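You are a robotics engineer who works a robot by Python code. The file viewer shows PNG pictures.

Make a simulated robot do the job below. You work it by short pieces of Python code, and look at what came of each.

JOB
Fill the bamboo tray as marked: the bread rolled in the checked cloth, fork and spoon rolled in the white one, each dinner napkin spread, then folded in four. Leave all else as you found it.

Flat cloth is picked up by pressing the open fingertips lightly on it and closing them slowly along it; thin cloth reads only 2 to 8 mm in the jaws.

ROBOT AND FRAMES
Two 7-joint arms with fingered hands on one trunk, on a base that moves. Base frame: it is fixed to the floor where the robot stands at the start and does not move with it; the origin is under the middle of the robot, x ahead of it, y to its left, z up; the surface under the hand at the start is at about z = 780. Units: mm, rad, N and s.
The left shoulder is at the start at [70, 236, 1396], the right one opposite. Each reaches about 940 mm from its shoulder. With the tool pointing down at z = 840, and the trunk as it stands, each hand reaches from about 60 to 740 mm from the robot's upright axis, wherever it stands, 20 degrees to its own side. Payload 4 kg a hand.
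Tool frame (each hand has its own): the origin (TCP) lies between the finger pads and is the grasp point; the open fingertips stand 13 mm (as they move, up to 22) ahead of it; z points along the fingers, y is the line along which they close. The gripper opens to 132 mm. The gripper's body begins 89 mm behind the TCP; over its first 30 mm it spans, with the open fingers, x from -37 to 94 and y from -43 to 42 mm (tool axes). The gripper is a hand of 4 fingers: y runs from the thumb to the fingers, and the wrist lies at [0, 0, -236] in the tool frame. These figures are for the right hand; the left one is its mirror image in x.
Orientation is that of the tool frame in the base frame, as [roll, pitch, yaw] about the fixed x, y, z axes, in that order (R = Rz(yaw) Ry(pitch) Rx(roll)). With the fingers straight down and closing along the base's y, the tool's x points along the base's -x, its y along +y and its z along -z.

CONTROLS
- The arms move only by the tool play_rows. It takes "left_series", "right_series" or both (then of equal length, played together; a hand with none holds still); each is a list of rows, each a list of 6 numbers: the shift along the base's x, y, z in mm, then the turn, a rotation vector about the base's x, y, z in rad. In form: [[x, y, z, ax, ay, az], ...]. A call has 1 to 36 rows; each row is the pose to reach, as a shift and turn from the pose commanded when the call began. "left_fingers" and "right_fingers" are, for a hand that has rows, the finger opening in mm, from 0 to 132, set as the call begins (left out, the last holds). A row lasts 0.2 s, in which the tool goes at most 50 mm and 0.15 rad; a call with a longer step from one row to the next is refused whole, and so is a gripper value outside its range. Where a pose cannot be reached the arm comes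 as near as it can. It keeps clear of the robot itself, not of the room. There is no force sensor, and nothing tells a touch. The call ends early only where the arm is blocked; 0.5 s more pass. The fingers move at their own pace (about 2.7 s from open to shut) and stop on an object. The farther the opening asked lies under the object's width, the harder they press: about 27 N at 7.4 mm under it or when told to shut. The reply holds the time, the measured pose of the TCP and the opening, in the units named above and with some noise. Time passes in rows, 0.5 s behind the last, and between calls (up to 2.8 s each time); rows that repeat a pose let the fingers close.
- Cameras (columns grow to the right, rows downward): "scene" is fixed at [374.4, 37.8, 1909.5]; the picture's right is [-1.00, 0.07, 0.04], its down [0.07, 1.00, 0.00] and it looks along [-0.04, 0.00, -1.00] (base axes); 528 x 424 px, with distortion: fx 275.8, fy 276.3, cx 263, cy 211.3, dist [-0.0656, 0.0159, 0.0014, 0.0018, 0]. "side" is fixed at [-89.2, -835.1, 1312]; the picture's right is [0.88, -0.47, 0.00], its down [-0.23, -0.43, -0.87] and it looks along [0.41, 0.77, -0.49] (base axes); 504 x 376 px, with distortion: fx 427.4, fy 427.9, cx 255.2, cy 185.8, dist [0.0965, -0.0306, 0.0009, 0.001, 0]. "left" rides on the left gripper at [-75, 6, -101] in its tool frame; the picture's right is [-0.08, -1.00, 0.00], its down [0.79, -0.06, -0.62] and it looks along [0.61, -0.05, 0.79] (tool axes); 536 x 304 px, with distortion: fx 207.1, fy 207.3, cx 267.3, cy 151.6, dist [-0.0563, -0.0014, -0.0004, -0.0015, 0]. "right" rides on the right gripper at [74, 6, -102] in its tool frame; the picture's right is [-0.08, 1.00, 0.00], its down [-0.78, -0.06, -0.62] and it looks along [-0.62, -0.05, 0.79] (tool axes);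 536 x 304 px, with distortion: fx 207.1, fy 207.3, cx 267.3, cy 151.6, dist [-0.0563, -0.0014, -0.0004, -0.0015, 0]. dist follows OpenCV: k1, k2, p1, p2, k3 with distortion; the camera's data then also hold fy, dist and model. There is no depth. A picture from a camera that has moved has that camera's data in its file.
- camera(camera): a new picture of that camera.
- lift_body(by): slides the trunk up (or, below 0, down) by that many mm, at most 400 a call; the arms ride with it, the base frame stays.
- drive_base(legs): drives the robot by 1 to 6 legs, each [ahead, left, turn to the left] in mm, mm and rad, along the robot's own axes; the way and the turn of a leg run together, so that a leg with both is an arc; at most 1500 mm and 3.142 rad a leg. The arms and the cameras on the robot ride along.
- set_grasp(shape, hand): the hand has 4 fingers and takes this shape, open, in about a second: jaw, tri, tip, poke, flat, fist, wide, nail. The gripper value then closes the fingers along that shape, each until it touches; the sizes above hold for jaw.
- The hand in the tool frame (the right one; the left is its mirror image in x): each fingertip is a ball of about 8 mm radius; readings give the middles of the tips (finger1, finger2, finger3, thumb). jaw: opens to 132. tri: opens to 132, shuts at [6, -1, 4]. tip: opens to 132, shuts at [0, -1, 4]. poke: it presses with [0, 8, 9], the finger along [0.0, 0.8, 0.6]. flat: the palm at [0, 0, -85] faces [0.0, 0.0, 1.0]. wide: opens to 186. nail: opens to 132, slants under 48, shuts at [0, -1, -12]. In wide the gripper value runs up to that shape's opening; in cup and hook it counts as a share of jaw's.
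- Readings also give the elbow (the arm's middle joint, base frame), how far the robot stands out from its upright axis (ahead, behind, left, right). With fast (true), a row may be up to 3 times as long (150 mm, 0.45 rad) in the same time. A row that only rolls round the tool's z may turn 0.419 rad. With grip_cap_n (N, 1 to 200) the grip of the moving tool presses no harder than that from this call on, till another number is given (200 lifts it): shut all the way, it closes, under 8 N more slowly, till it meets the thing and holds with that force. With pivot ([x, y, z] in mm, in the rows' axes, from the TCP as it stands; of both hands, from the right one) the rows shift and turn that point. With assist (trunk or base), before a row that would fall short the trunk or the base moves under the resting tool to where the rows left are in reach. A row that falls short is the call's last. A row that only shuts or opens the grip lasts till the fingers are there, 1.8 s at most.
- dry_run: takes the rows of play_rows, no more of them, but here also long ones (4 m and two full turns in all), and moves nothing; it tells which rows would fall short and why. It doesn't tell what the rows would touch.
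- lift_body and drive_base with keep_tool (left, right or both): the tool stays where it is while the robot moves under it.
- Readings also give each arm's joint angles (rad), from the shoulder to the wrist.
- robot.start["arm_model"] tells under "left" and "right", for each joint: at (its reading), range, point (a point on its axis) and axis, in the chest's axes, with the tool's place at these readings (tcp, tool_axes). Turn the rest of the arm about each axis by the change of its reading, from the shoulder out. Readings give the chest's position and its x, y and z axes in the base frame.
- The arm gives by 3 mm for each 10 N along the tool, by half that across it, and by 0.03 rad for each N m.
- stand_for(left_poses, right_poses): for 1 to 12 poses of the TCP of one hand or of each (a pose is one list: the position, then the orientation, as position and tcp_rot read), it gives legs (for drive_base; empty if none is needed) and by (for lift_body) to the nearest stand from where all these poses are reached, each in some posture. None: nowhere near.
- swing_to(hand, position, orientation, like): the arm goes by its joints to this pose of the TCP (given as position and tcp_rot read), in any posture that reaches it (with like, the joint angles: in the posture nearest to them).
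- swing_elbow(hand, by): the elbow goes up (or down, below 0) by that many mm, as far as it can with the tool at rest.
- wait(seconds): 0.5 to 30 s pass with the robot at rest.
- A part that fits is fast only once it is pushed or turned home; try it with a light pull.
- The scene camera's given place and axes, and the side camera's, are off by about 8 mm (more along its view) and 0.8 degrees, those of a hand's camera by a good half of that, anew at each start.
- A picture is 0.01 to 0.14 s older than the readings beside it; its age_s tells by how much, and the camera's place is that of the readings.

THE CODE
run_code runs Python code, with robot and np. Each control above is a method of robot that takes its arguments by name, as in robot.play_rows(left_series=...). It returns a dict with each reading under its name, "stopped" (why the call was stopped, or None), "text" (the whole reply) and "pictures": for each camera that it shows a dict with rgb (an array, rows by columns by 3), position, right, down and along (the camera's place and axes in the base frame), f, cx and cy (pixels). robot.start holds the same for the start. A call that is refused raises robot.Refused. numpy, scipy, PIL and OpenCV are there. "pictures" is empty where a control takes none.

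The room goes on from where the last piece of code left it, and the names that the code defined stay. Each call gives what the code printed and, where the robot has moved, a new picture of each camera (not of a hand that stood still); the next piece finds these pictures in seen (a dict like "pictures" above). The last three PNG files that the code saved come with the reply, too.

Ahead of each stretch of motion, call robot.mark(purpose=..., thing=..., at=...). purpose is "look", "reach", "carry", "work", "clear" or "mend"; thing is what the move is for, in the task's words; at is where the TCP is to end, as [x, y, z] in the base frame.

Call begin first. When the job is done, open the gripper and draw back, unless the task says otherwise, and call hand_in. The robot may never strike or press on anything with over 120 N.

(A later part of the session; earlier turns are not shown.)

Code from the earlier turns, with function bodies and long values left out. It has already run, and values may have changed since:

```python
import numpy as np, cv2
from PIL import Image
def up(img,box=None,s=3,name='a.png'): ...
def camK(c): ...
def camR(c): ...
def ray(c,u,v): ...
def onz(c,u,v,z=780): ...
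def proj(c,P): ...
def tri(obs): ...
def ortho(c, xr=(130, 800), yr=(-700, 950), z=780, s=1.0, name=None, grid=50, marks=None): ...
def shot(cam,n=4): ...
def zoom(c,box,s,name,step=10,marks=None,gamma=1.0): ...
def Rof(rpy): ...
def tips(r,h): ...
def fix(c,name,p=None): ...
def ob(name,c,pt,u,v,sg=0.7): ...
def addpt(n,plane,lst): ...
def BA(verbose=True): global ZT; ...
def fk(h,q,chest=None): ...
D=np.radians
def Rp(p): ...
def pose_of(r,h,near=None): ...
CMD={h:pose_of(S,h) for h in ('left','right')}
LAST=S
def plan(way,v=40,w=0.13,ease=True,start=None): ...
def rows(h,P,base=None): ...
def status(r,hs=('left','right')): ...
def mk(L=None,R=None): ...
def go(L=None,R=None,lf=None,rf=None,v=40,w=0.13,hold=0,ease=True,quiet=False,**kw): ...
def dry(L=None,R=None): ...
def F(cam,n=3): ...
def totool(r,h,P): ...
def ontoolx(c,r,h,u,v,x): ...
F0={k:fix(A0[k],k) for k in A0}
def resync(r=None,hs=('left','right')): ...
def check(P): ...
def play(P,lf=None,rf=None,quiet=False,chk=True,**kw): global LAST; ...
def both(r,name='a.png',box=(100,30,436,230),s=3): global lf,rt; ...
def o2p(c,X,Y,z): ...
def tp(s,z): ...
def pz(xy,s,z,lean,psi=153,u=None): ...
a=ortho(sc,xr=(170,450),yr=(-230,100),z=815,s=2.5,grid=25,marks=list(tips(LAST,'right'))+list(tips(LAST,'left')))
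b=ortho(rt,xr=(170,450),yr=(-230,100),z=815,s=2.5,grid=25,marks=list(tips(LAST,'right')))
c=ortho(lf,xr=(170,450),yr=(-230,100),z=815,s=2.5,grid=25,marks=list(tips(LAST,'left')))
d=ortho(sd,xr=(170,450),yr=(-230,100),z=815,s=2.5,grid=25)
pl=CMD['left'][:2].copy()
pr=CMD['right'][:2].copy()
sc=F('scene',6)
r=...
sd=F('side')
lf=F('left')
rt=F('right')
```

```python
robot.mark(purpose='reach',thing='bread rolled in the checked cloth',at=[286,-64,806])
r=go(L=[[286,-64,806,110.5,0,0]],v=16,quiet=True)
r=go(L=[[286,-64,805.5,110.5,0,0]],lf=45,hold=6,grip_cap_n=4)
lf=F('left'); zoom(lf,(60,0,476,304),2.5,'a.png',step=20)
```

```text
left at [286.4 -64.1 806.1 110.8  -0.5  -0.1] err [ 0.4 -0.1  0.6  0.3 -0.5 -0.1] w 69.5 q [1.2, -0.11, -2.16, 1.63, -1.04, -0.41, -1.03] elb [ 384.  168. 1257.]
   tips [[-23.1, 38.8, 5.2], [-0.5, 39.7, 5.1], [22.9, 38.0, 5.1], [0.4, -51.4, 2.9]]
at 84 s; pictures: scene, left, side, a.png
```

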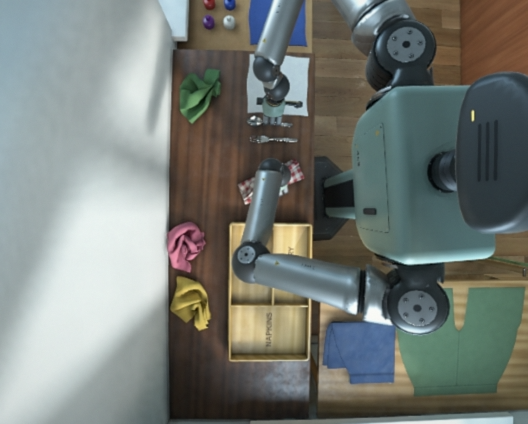

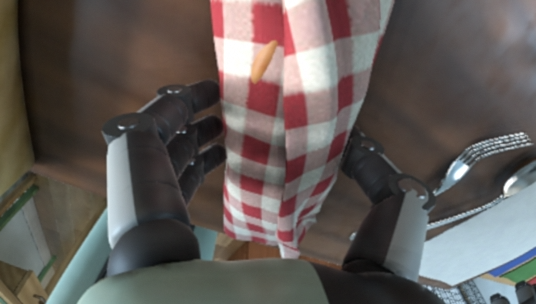

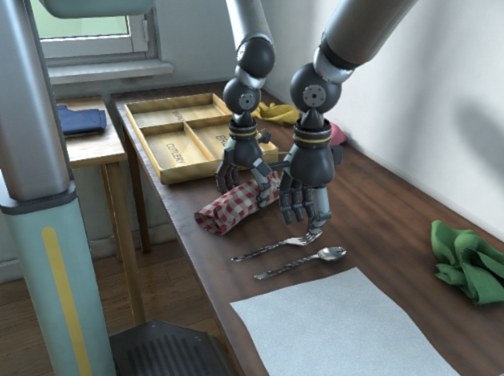

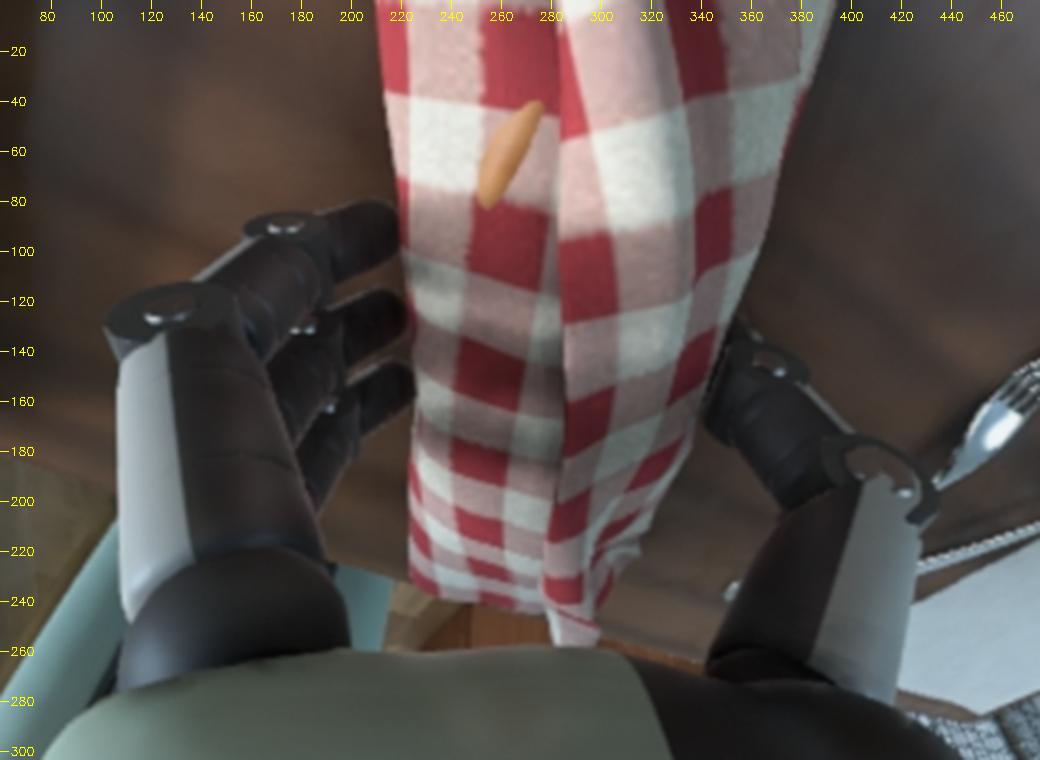

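```python
robot.mark(purpose='carry',thing='bread rolled in the checked cloth',at=[368,258,814])
r=go(L=[[290,-58,860,113,0,0],[325,70,895,145,0,0],[362,235,880,172,0,0],[368,258,845,175.8,0,0]],v=[18,32,32,20],w=0.11)
sd=F('side'); lf=F('left'); sc=F('scene')
zoom(lf,(60,0,476,304),2.5,'a.png',step=20)
zoom(sd,(130,70,310,200),7,'b.png')
ortho(sc,xr=(250,530),yr=(60,470),z=835,s=2.5,grid=25,name='c.png')
```

```text
left at [368.4 257.1 843.8 176.1  -0.   -0.5] err [ 0.4 -0.9 -1.2  0.3 -0.  -0.5] w 68.2 q [1.31, 0.88, -2.1, 1.97, -0.92, -0.43, -0.65] elb [ 302.  487. 1320.]
   tips [[-23.1, 38.8, 5.2], [-0.5, 39.7, 5.1], [23.2, 37.3, 4.7], [-0.7, -48.5, 3.0]]
at 88 s; pictures: scene, left, side, a.png, b.png, c.png
```

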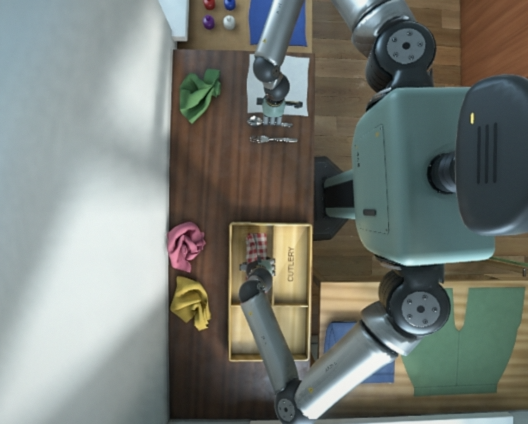

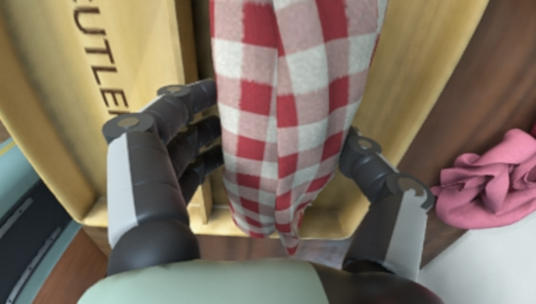

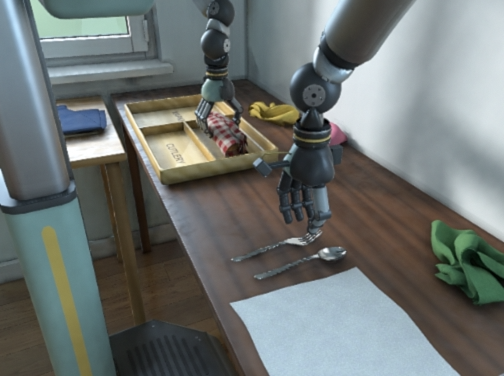

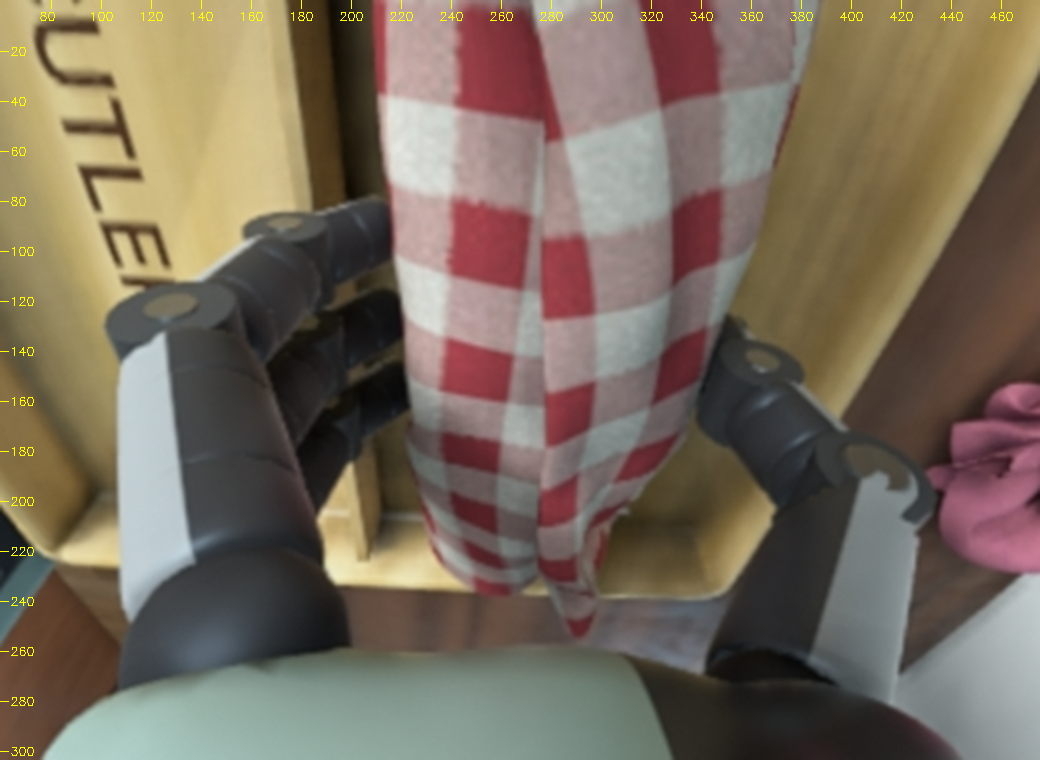

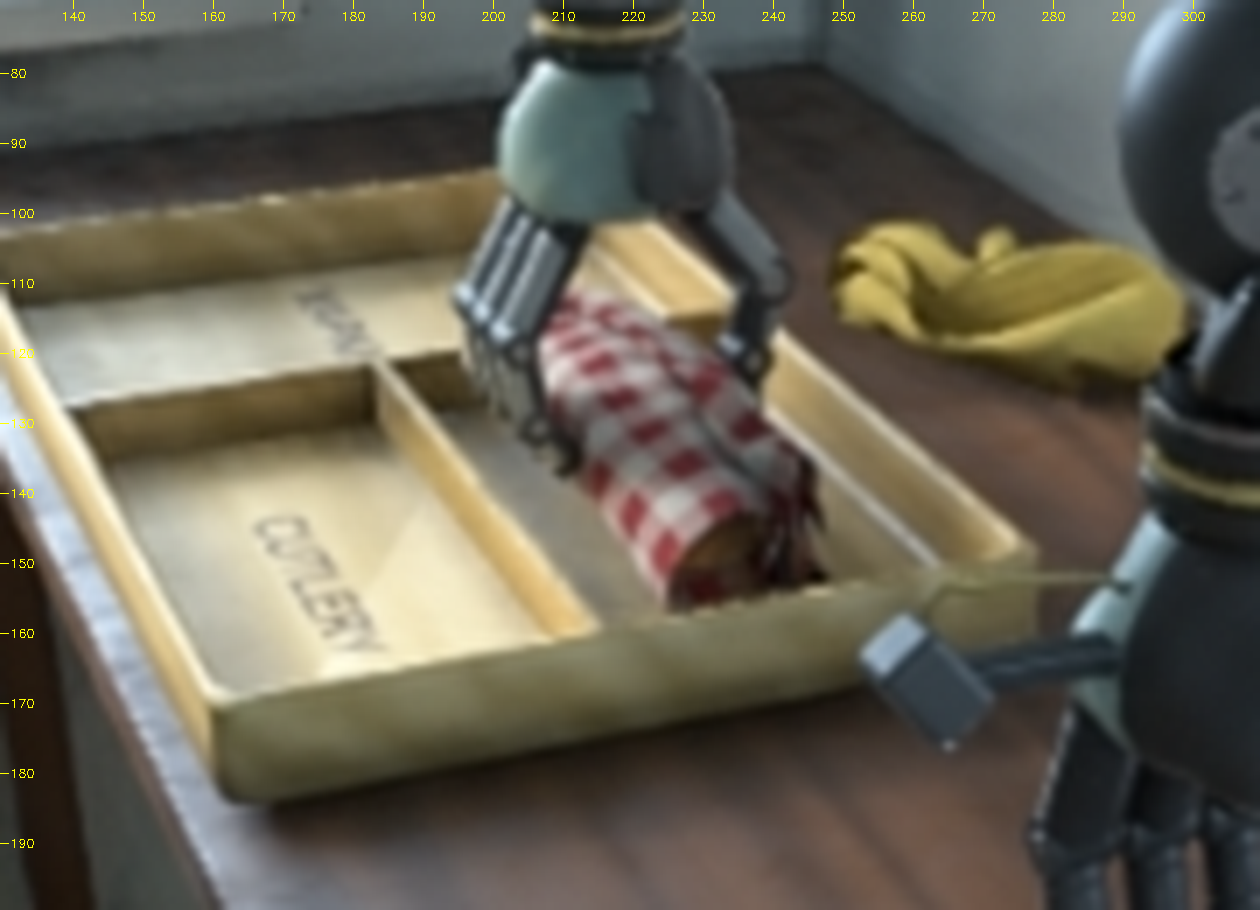

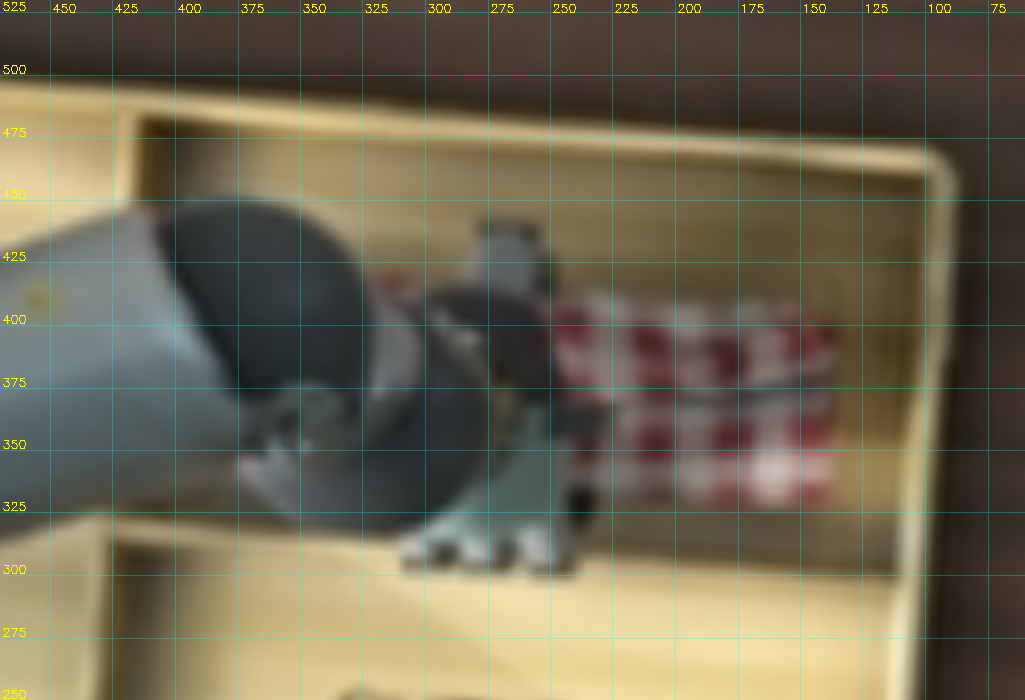

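```python
r=go(L=[[370,255,812.5,175.8,0,0]],v=10)
robot.mark(purpose='clear',thing='bread rolled in the checked cloth',at=[372,255,875])
P=plan(mk(L=[[373,255,868,175.8,0,0],[400,253,878,175.8,0,0]]),v=16); P['left']=np.vstack([[CMD['left']]*3,P['left']])
r=play(P,lf=90,grip_cap_n=200)
sd=F('side'); lf=F('left'); sc=F('scene')
zoom(lf,(60,0,476,304),2.5,'a.png',step=20)
zoom(sd,(130,70,310,200),7,'b.png')
```

```text
left at [371.3 255.8 814.3 176.1  -0.   -0.6] err [ 1.3  0.8  1.8  0.3 -0.  -0.6] w 68.1 q [1.25, 0.84, -2.11, 1.88, -0.86, -0.43, -0.69] elb [ 302.  479. 1305.]
   tips [[-23.1, 38.8, 5.2], [-0.5, 39.7, 5.1], [23.2, 37.3, 4.7], [-0.7, -48.5, 3.0]]
left at [400.5 253.  878.3 176.1  -0.   -0.6] err [ 0.5  0.   0.3  0.3 -0.  -0.6] w 90.6 q [1.4, 0.86, -2.06, 1.96, -1.01, -0.34, -0.61] elb [ 311.  480. 1338.]
   tips [[-22.7, 54.3, 5.2], [0.3, 52.8, 4.5], [22.9, 54.0, 4.9], [0.4, -55.0, 3.7]]
at 93 s; pictures: scene, left, side, a.png, b.png
```

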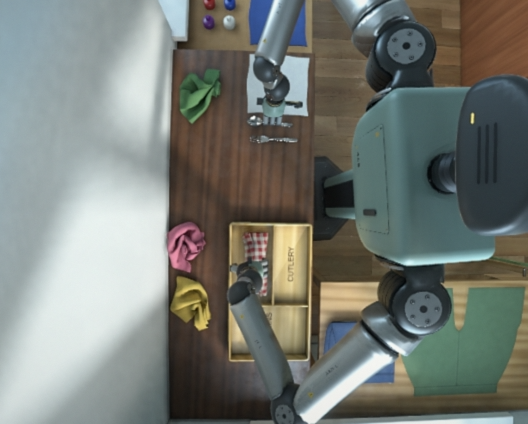

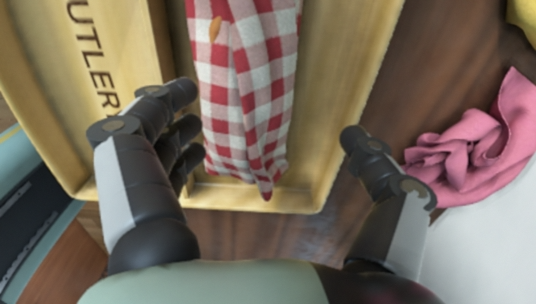

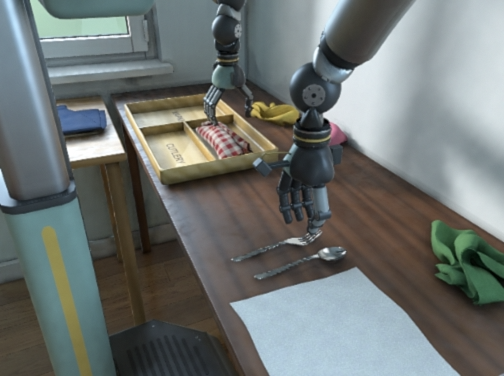

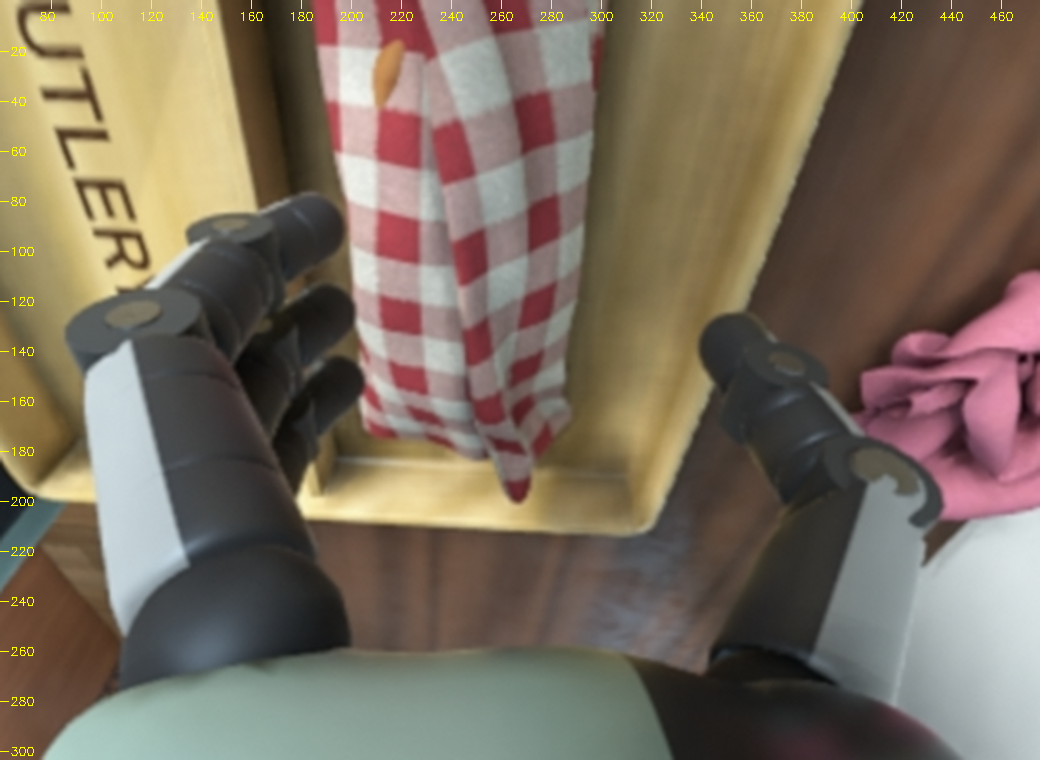

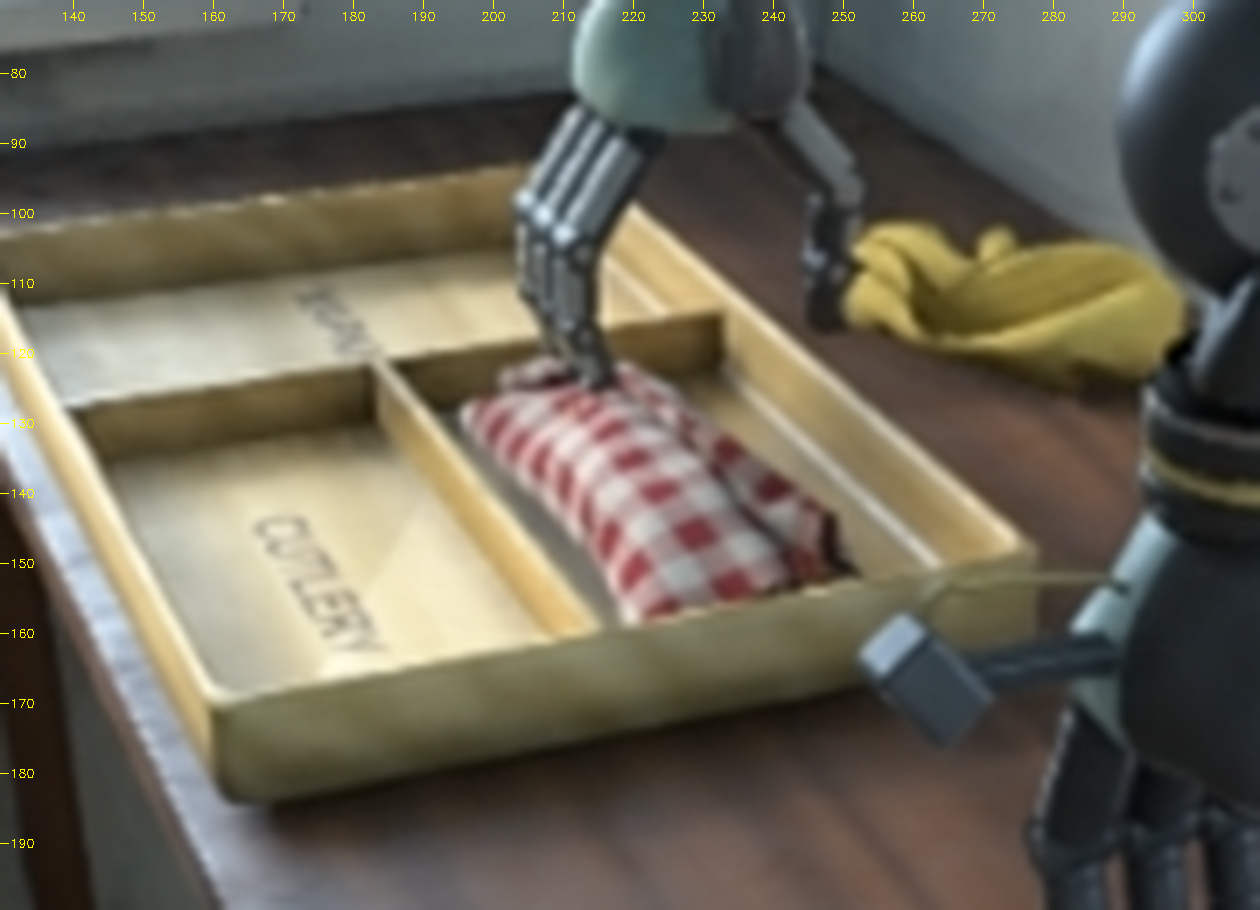

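```python
lfA=lf
robot.mark(purpose='mend',thing='checked cloth',at=[482,252,866])
r=go(L=[[482,252,866,175.8,0,0]],v=22)
lf=F('left')
a=zoom(lfA,(160,0,340,200),4,None,step=10); b=zoom(lf,(40,0,260,200),4,None,step=10)
Image.fromarray(np.hstack([a,b])).save('a.png')
```

```text
left at [483.1 252.7 865.7 176.   -0.1  -0.3] err [ 1.1  0.7 -0.3  0.2 -0.1 -0.3] w 90.6 q [1.4, 0.73, -2.04, 1.67, -0.99, -0.18, -0.73] elb [ 342.  447. 1336.]
   tips [[-22.7, 54.3, 5.2], [0.3, 52.8, 4.5], [22.9, 54.0, 4.9], [0.4, -55.0, 3.7]]
at 95 s; pictures: scene, left, side, a.png
```

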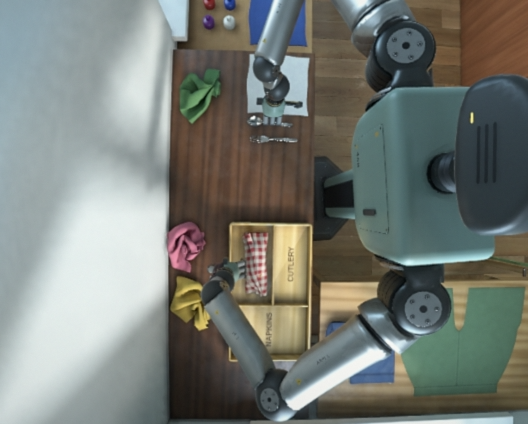

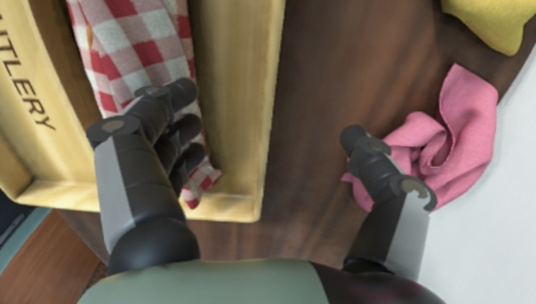

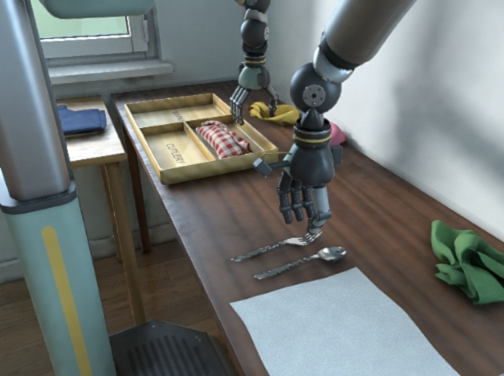

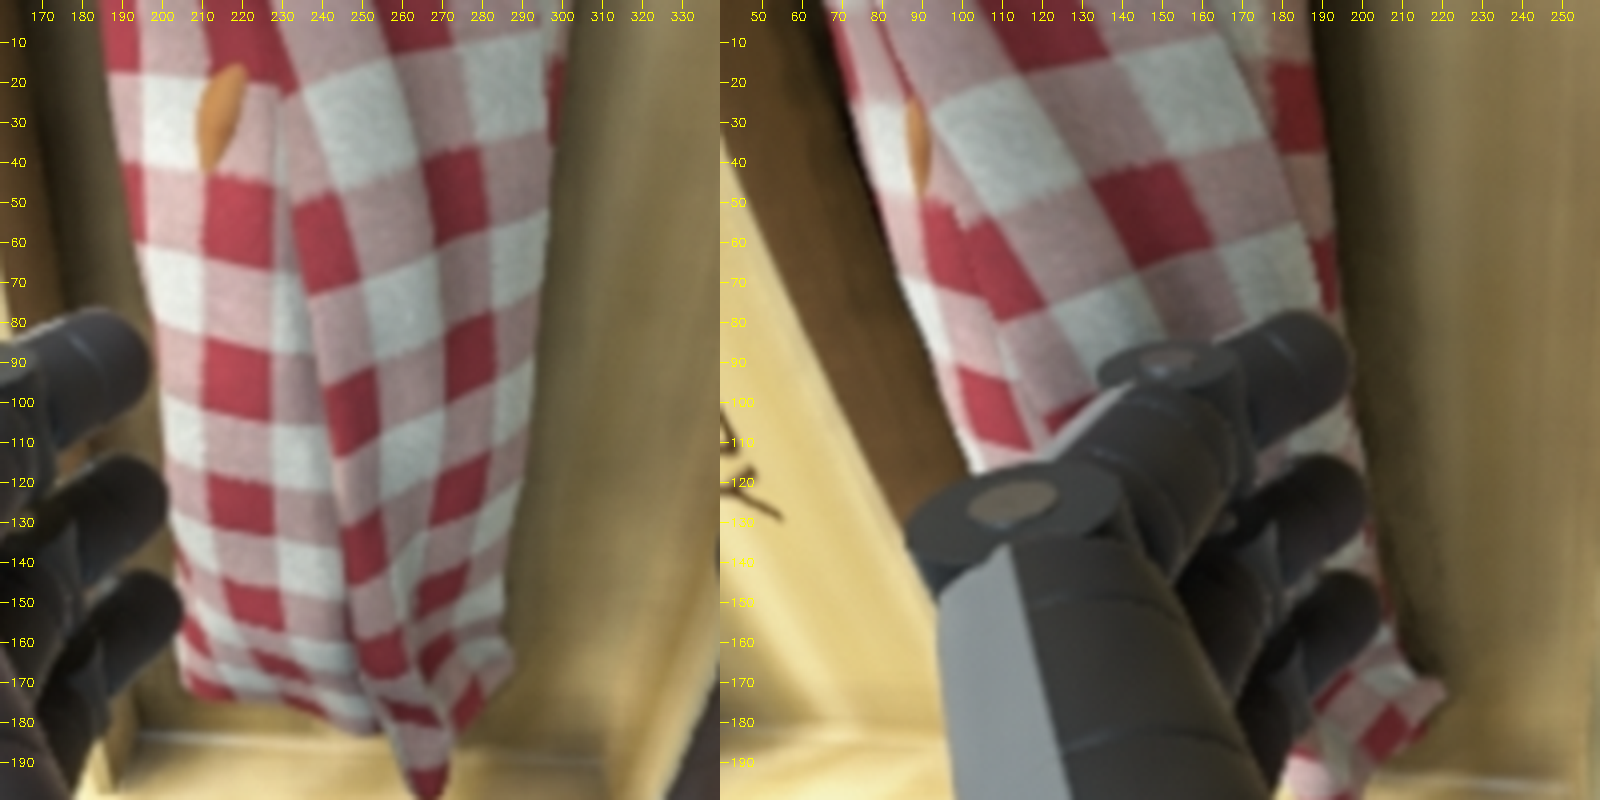

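```python
prs=[((211.5,42.5),(89.5,48.5)),((210,63),(94,70)),((244,47.5),(111,53)),((249,69),(121,75.5)),((266,38.5),(132,44)),((268,61),(145,67)),((279,35.5),(153.5,40)),((282,57),(163,62)),((296,51.5),(184,55.5)),((296.5,31),(180,35)),((236,73.5),(108,80))]
for a,b in prs:
    P,e=tri([(lfA,*a),(lf,*b)]); print(P,np.round(e,1))
sc=F('scene',6)
ortho(sc,xr=(250,530),yr=(60,470),z=815,s=3,grid=25,name='c.png',marks=list(tips(LAST,'left')))
```

```text
[358.  297.4 826.4] [0.2 0.2]
[355.1 283.3 827.1] [0.1 0.1]
[382.  296.9 839.9] [0.2 0.2]
[385.  283.7 842.6] [0. 0.]
[396.3 301.7 837.9] [0.2 0.2]
[397.9 286.7 834. ] [0.2 0.2]
[405.3 302.  827.3] [0.3 0.3]
[408.1 288.1 827.8] [0.2 0.2]
[419.5 289.7 816.8] [0.3 0.3]
[418.8 303.2 814.9] [0.6 0.6]
[376.2 281.4 844.5] [0.2 0.2]
at 95 s; pictures: c.png
```

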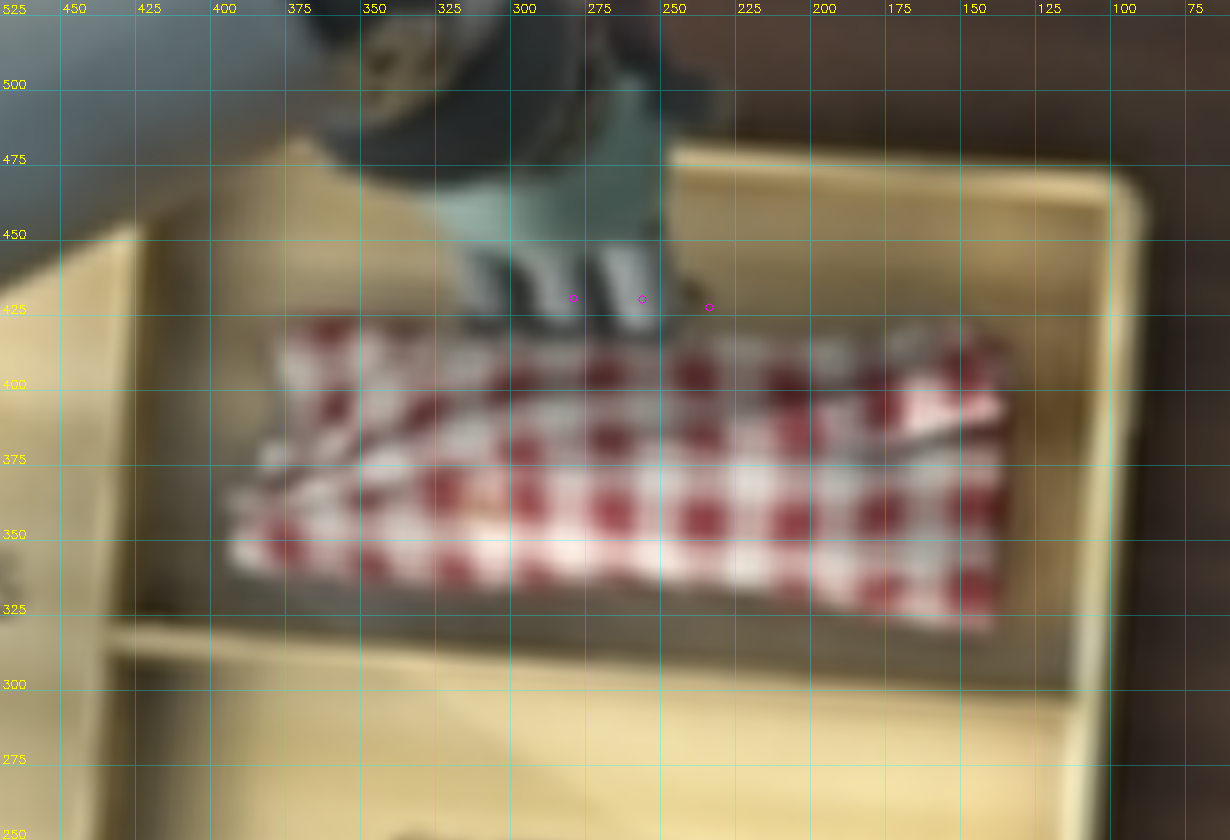

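```python
def at_tip(p,psi,tx,ty,tool=(0,53.5,5)):
    q=[0,0,0,psi,tx,ty]; return list(np.array(p,float)-Rp(q)@np.array(tool,float))+[psi,tx,ty]
def bt(x,z): return at_tip([x,257+(372-x)*0.073,z],175.8,-0.7,-10)
robot.mark(purpose='mend',thing='checked cloth',at=bt(298,830)[:3])
r=go(L=[bt(432,835),bt(420,825),bt(384,824.5),bt(372,831.5),bt(358,835.5),bt(346,836.5),bt(332,834.5),bt(319,829.5),bt(311,825),bt(298,830),bt(296,862)],v=[12,9,8,7,7,7,7,7,7,9,16])
lf=F('left'); sd=F('side')
zoom(lf,(60,0,476,304),2.5,'a.png',step=20)
zoom(sd,(130,70,310,200),7,'b.png')
```

```text
left at [347.4 258.5 875.7 176.1  -0.5 -10.4] err [-0.3 -0.2 -0.5  0.3  0.2 -0.4] w 92.2 q [1.34, 1.01, -2.16, 2.2, -0.83, -0.69, -0.66] elb [ 267.  515. 1331.]
   tips [[-22.7, 54.3, 5.2], [0.0, 53.5, 5.8], [23.7, 54.4, 5.0], [0.4, -55.0, 3.7]]
at 100 s; pictures: scene, left, side, a.png, b.png
```

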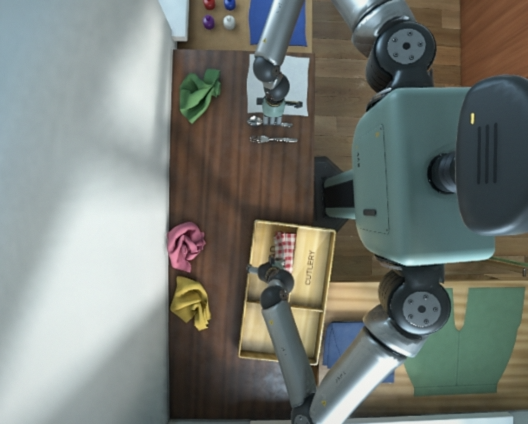

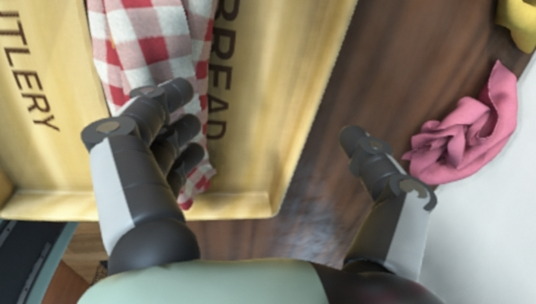

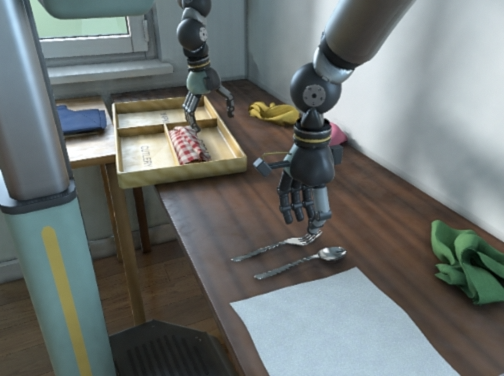

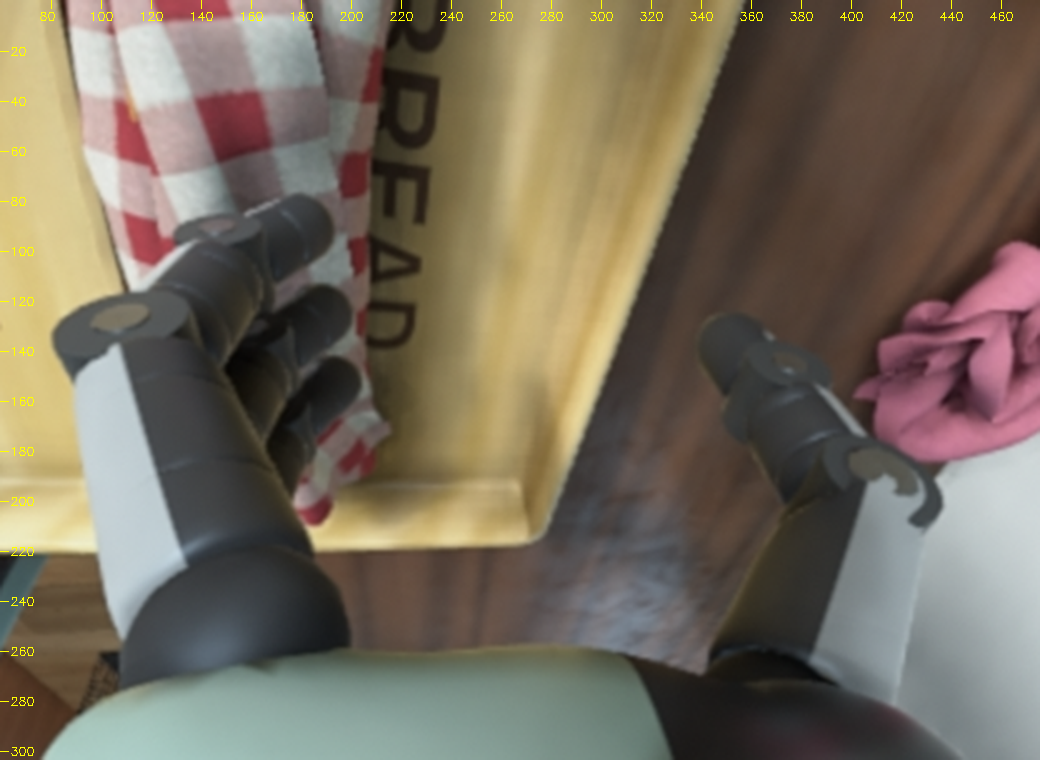

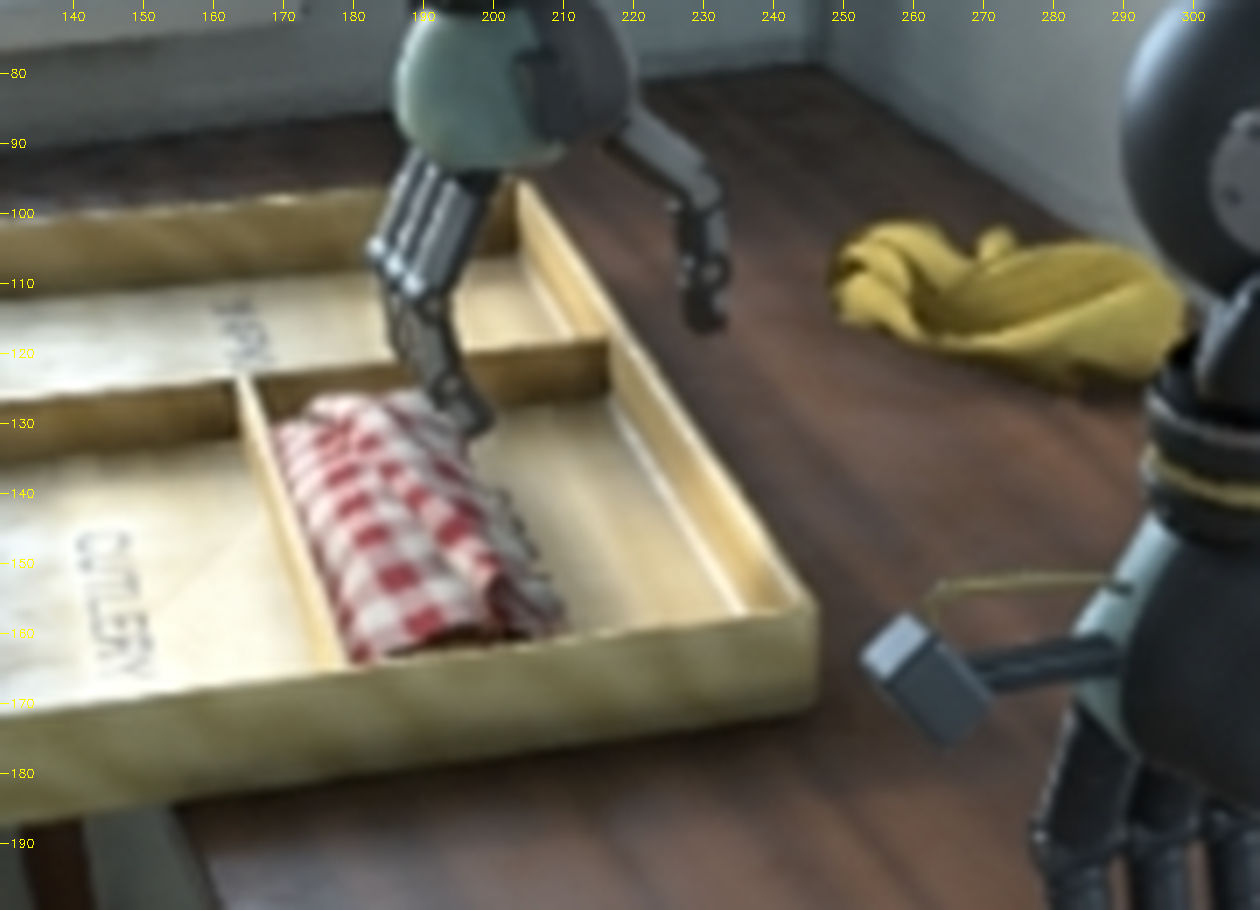

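```python
sc=F('scene',6)
a=ortho(F0['scene'],xr=(0,560),yr=(40,720),z=825,s=1.2,grid=50); b=ortho(sc,xr=(0,560),yr=(40,720),z=825,s=1.2,grid=50)
Image.fromarray(np.hstack([a,b])).save('a.png')
zoom(sc,(220,205,350,375),7,'b.png')
```

```text
at 100 s; pictures: a.png, b.png
```

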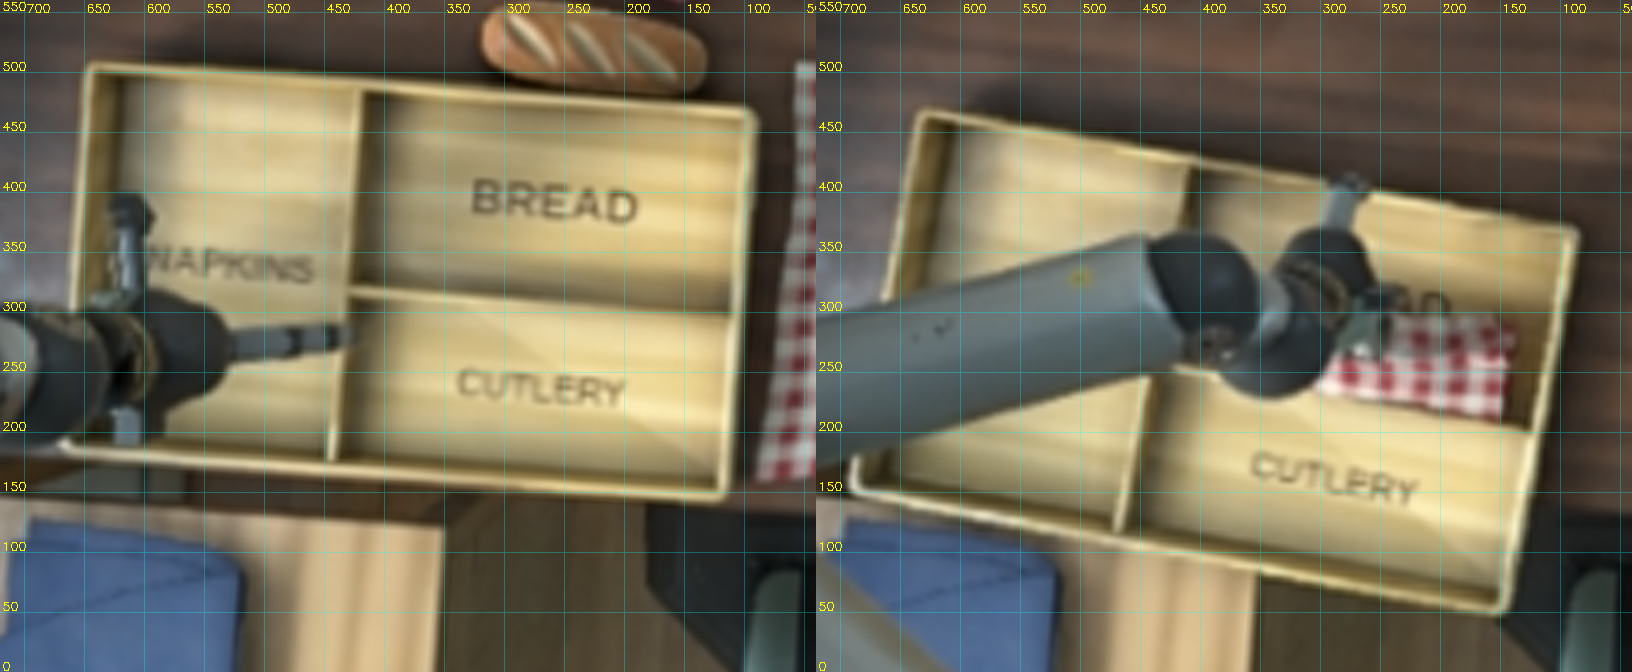

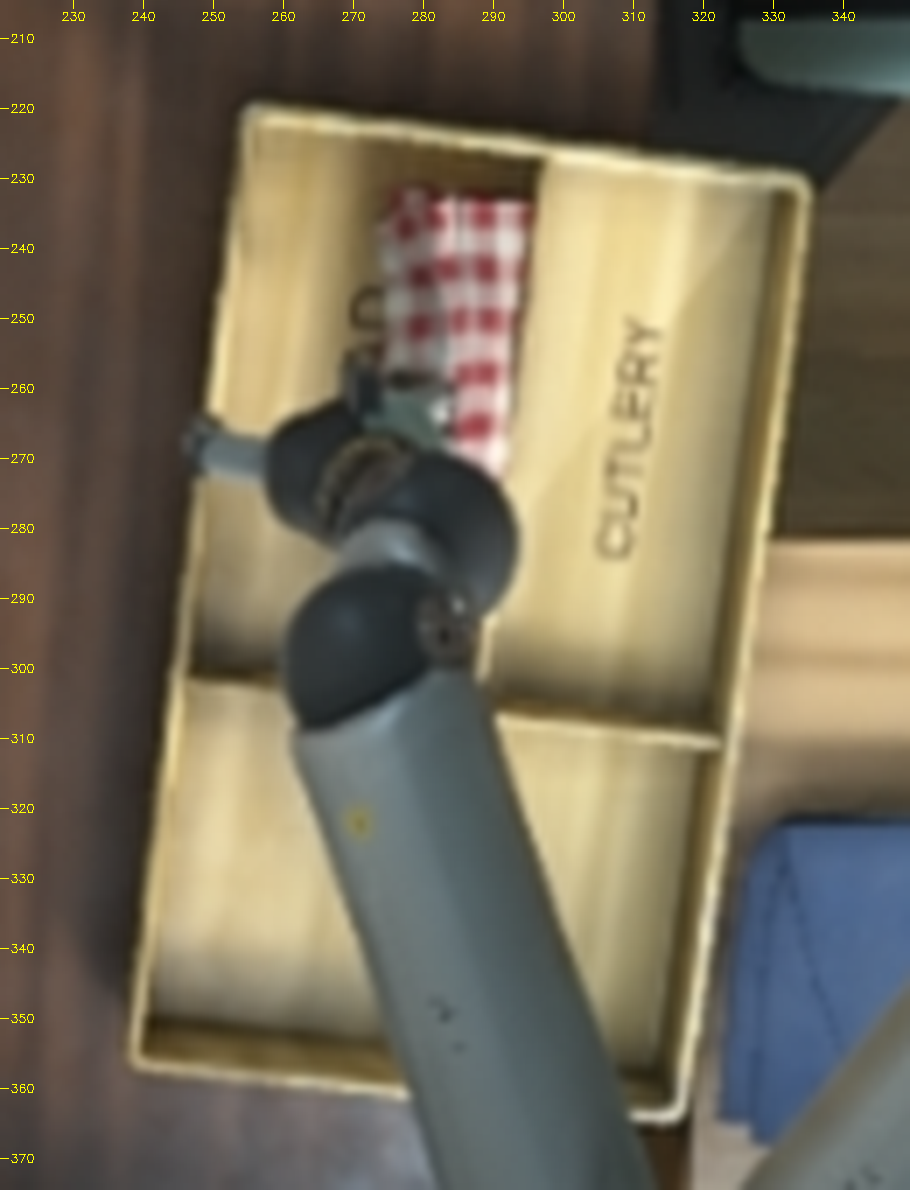

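```python
robot.mark(purpose='mend',thing='bamboo tray',at=[402,285,814])
r=go(L=[[400,283,860,170,0,0],[402,285,814,169.7,0,0]],v=[16,14],lf=50,quiet=True)
r=go(L=[[402,285,813.5,169.7,0,0]],lf=0,hold=5,grip_cap_n=15)
robot.mark(purpose='mend',thing='bamboo tray',at=[483,291,814])
r=go(L=[[483,291,814,176.1,0,0]],v=10)
sc=F('scene',6)
a=ortho(F0['scene'],xr=(100,560),yr=(40,720),z=825,s=1.2,grid=50); b=ortho(sc,xr=(100,560),yr=(40,720),z=825,s=1.2,grid=50)
Image.fromarray(np.hstack([a,b])).save('a.png')
```

```text
left at [401.2 284.4 812.2 169.8   0.2  -0.2] err [-0.8 -0.6 -1.3  0.1  0.2 -0.2] w 5.1 q [1.31, 0.85, -2.15, 1.79, -0.83, -0.33, -0.88] elb [ 307.  479. 1314.]
   tips [[-22.7, 8.2, 4.9], [0.3, 8.9, 5.5], [23.0, 8.4, 4.5], [-0.5, -13.6, 2.6]]
left at [480.3 290.4 812.  176.4   0.4  -0.1] err [-2.7 -0.6 -2.   0.3  0.4 -0.1] w 5.9 q [1.31, 0.74, -2.08, 1.52, -0.88, -0.17, -0.85] elb [ 332.  449. 1308.]
   tips [[-23.1, 9.0, 4.1], [0.6, 9.2, 4.3], [23.0, 8.8, 4.8], [-0.5, -12.0, 2.8]]
at 108 s; pictures: scene, left, side, a.png
```

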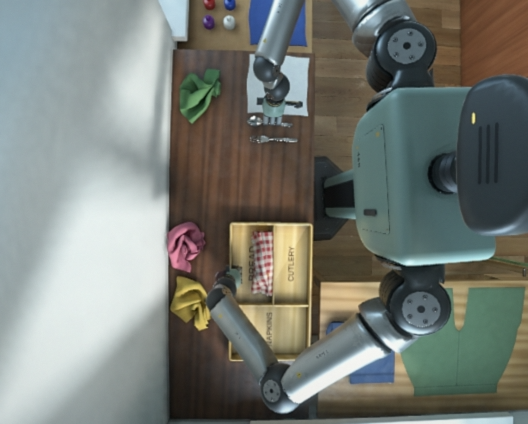

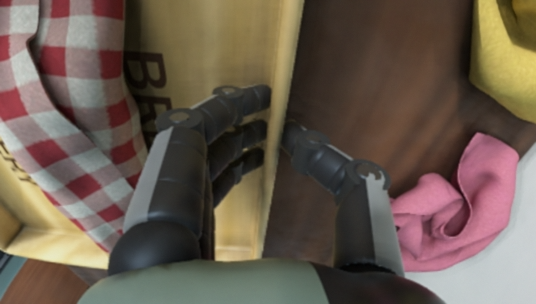

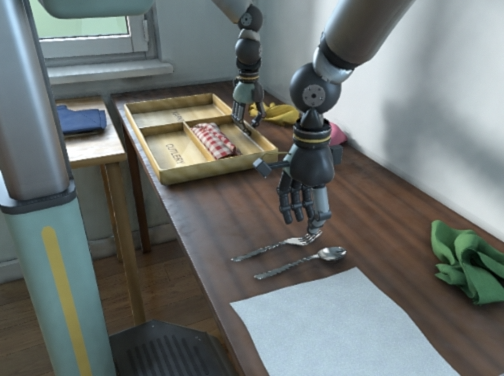

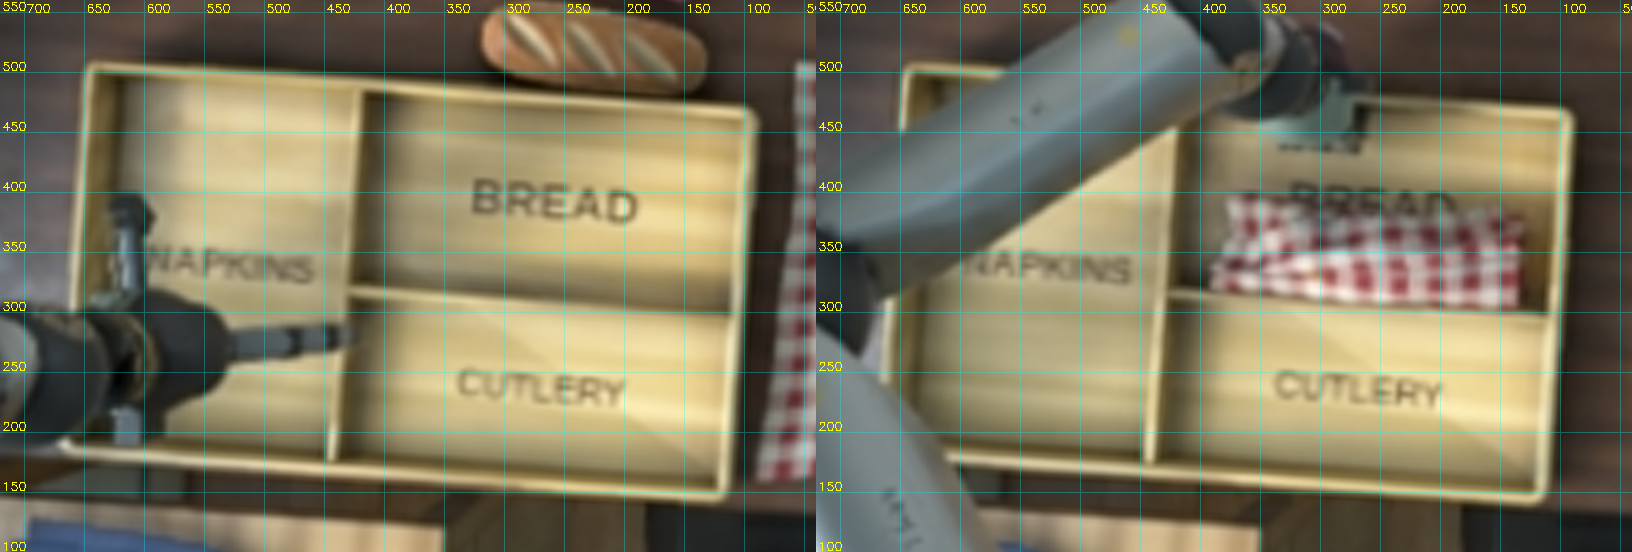

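```python
lf=F('left'); lfB=lf
zoom(lf,(0,0,200,260),4,'a.png',step=10)
def tl(x,y,z,t,psi=176): 
    u=np.array([np.cos(D(psi-180)),np.sin(D(psi-180))]); return [x,y,z,psi,-t*u[1],t*u[0]]
for way in ([tl(440,270,870,10),tl(355,258,860,30),tl(355,258,815,30),tl(370,258,900,20),tl(430,258,960,-30),tl(500,258,1000,-70),tl(540,258,1030,-110),tl(540,258,1050,-125)],
            [tl(440,270,870,10),tl(355,258,860,30),tl(355,258,815,30),tl(370,258,900,20),tl(430,258,980,-30),tl(480,258,1080,-70),tl(520,258,1150,-110),tl(520,258,1170,-125)]):
    P=plan(mk(L=way)); print(len(P['left']),check(P))
```

```text
32 (True, 'every row is in reach\nleft fingertips at the last pose, as now bent (base frame): [[551.0, 280.0, 1045.0], [550.0, 257.0, 1045.0], [548.0, 234.0, 1045.0], [536.0, 258.0, 1061.0]]')
32 (True, 'every row is in reach\nleft fingertips at the last pose, as now bent (base frame): [[531.0, 280.0, 1165.0], [530.0, 257.0, 1165.0], [528.0, 234.0, 1165.0], [516.0, 258.0, 1181.0]]')
at 108 s; pictures: scene, side, a.png
```

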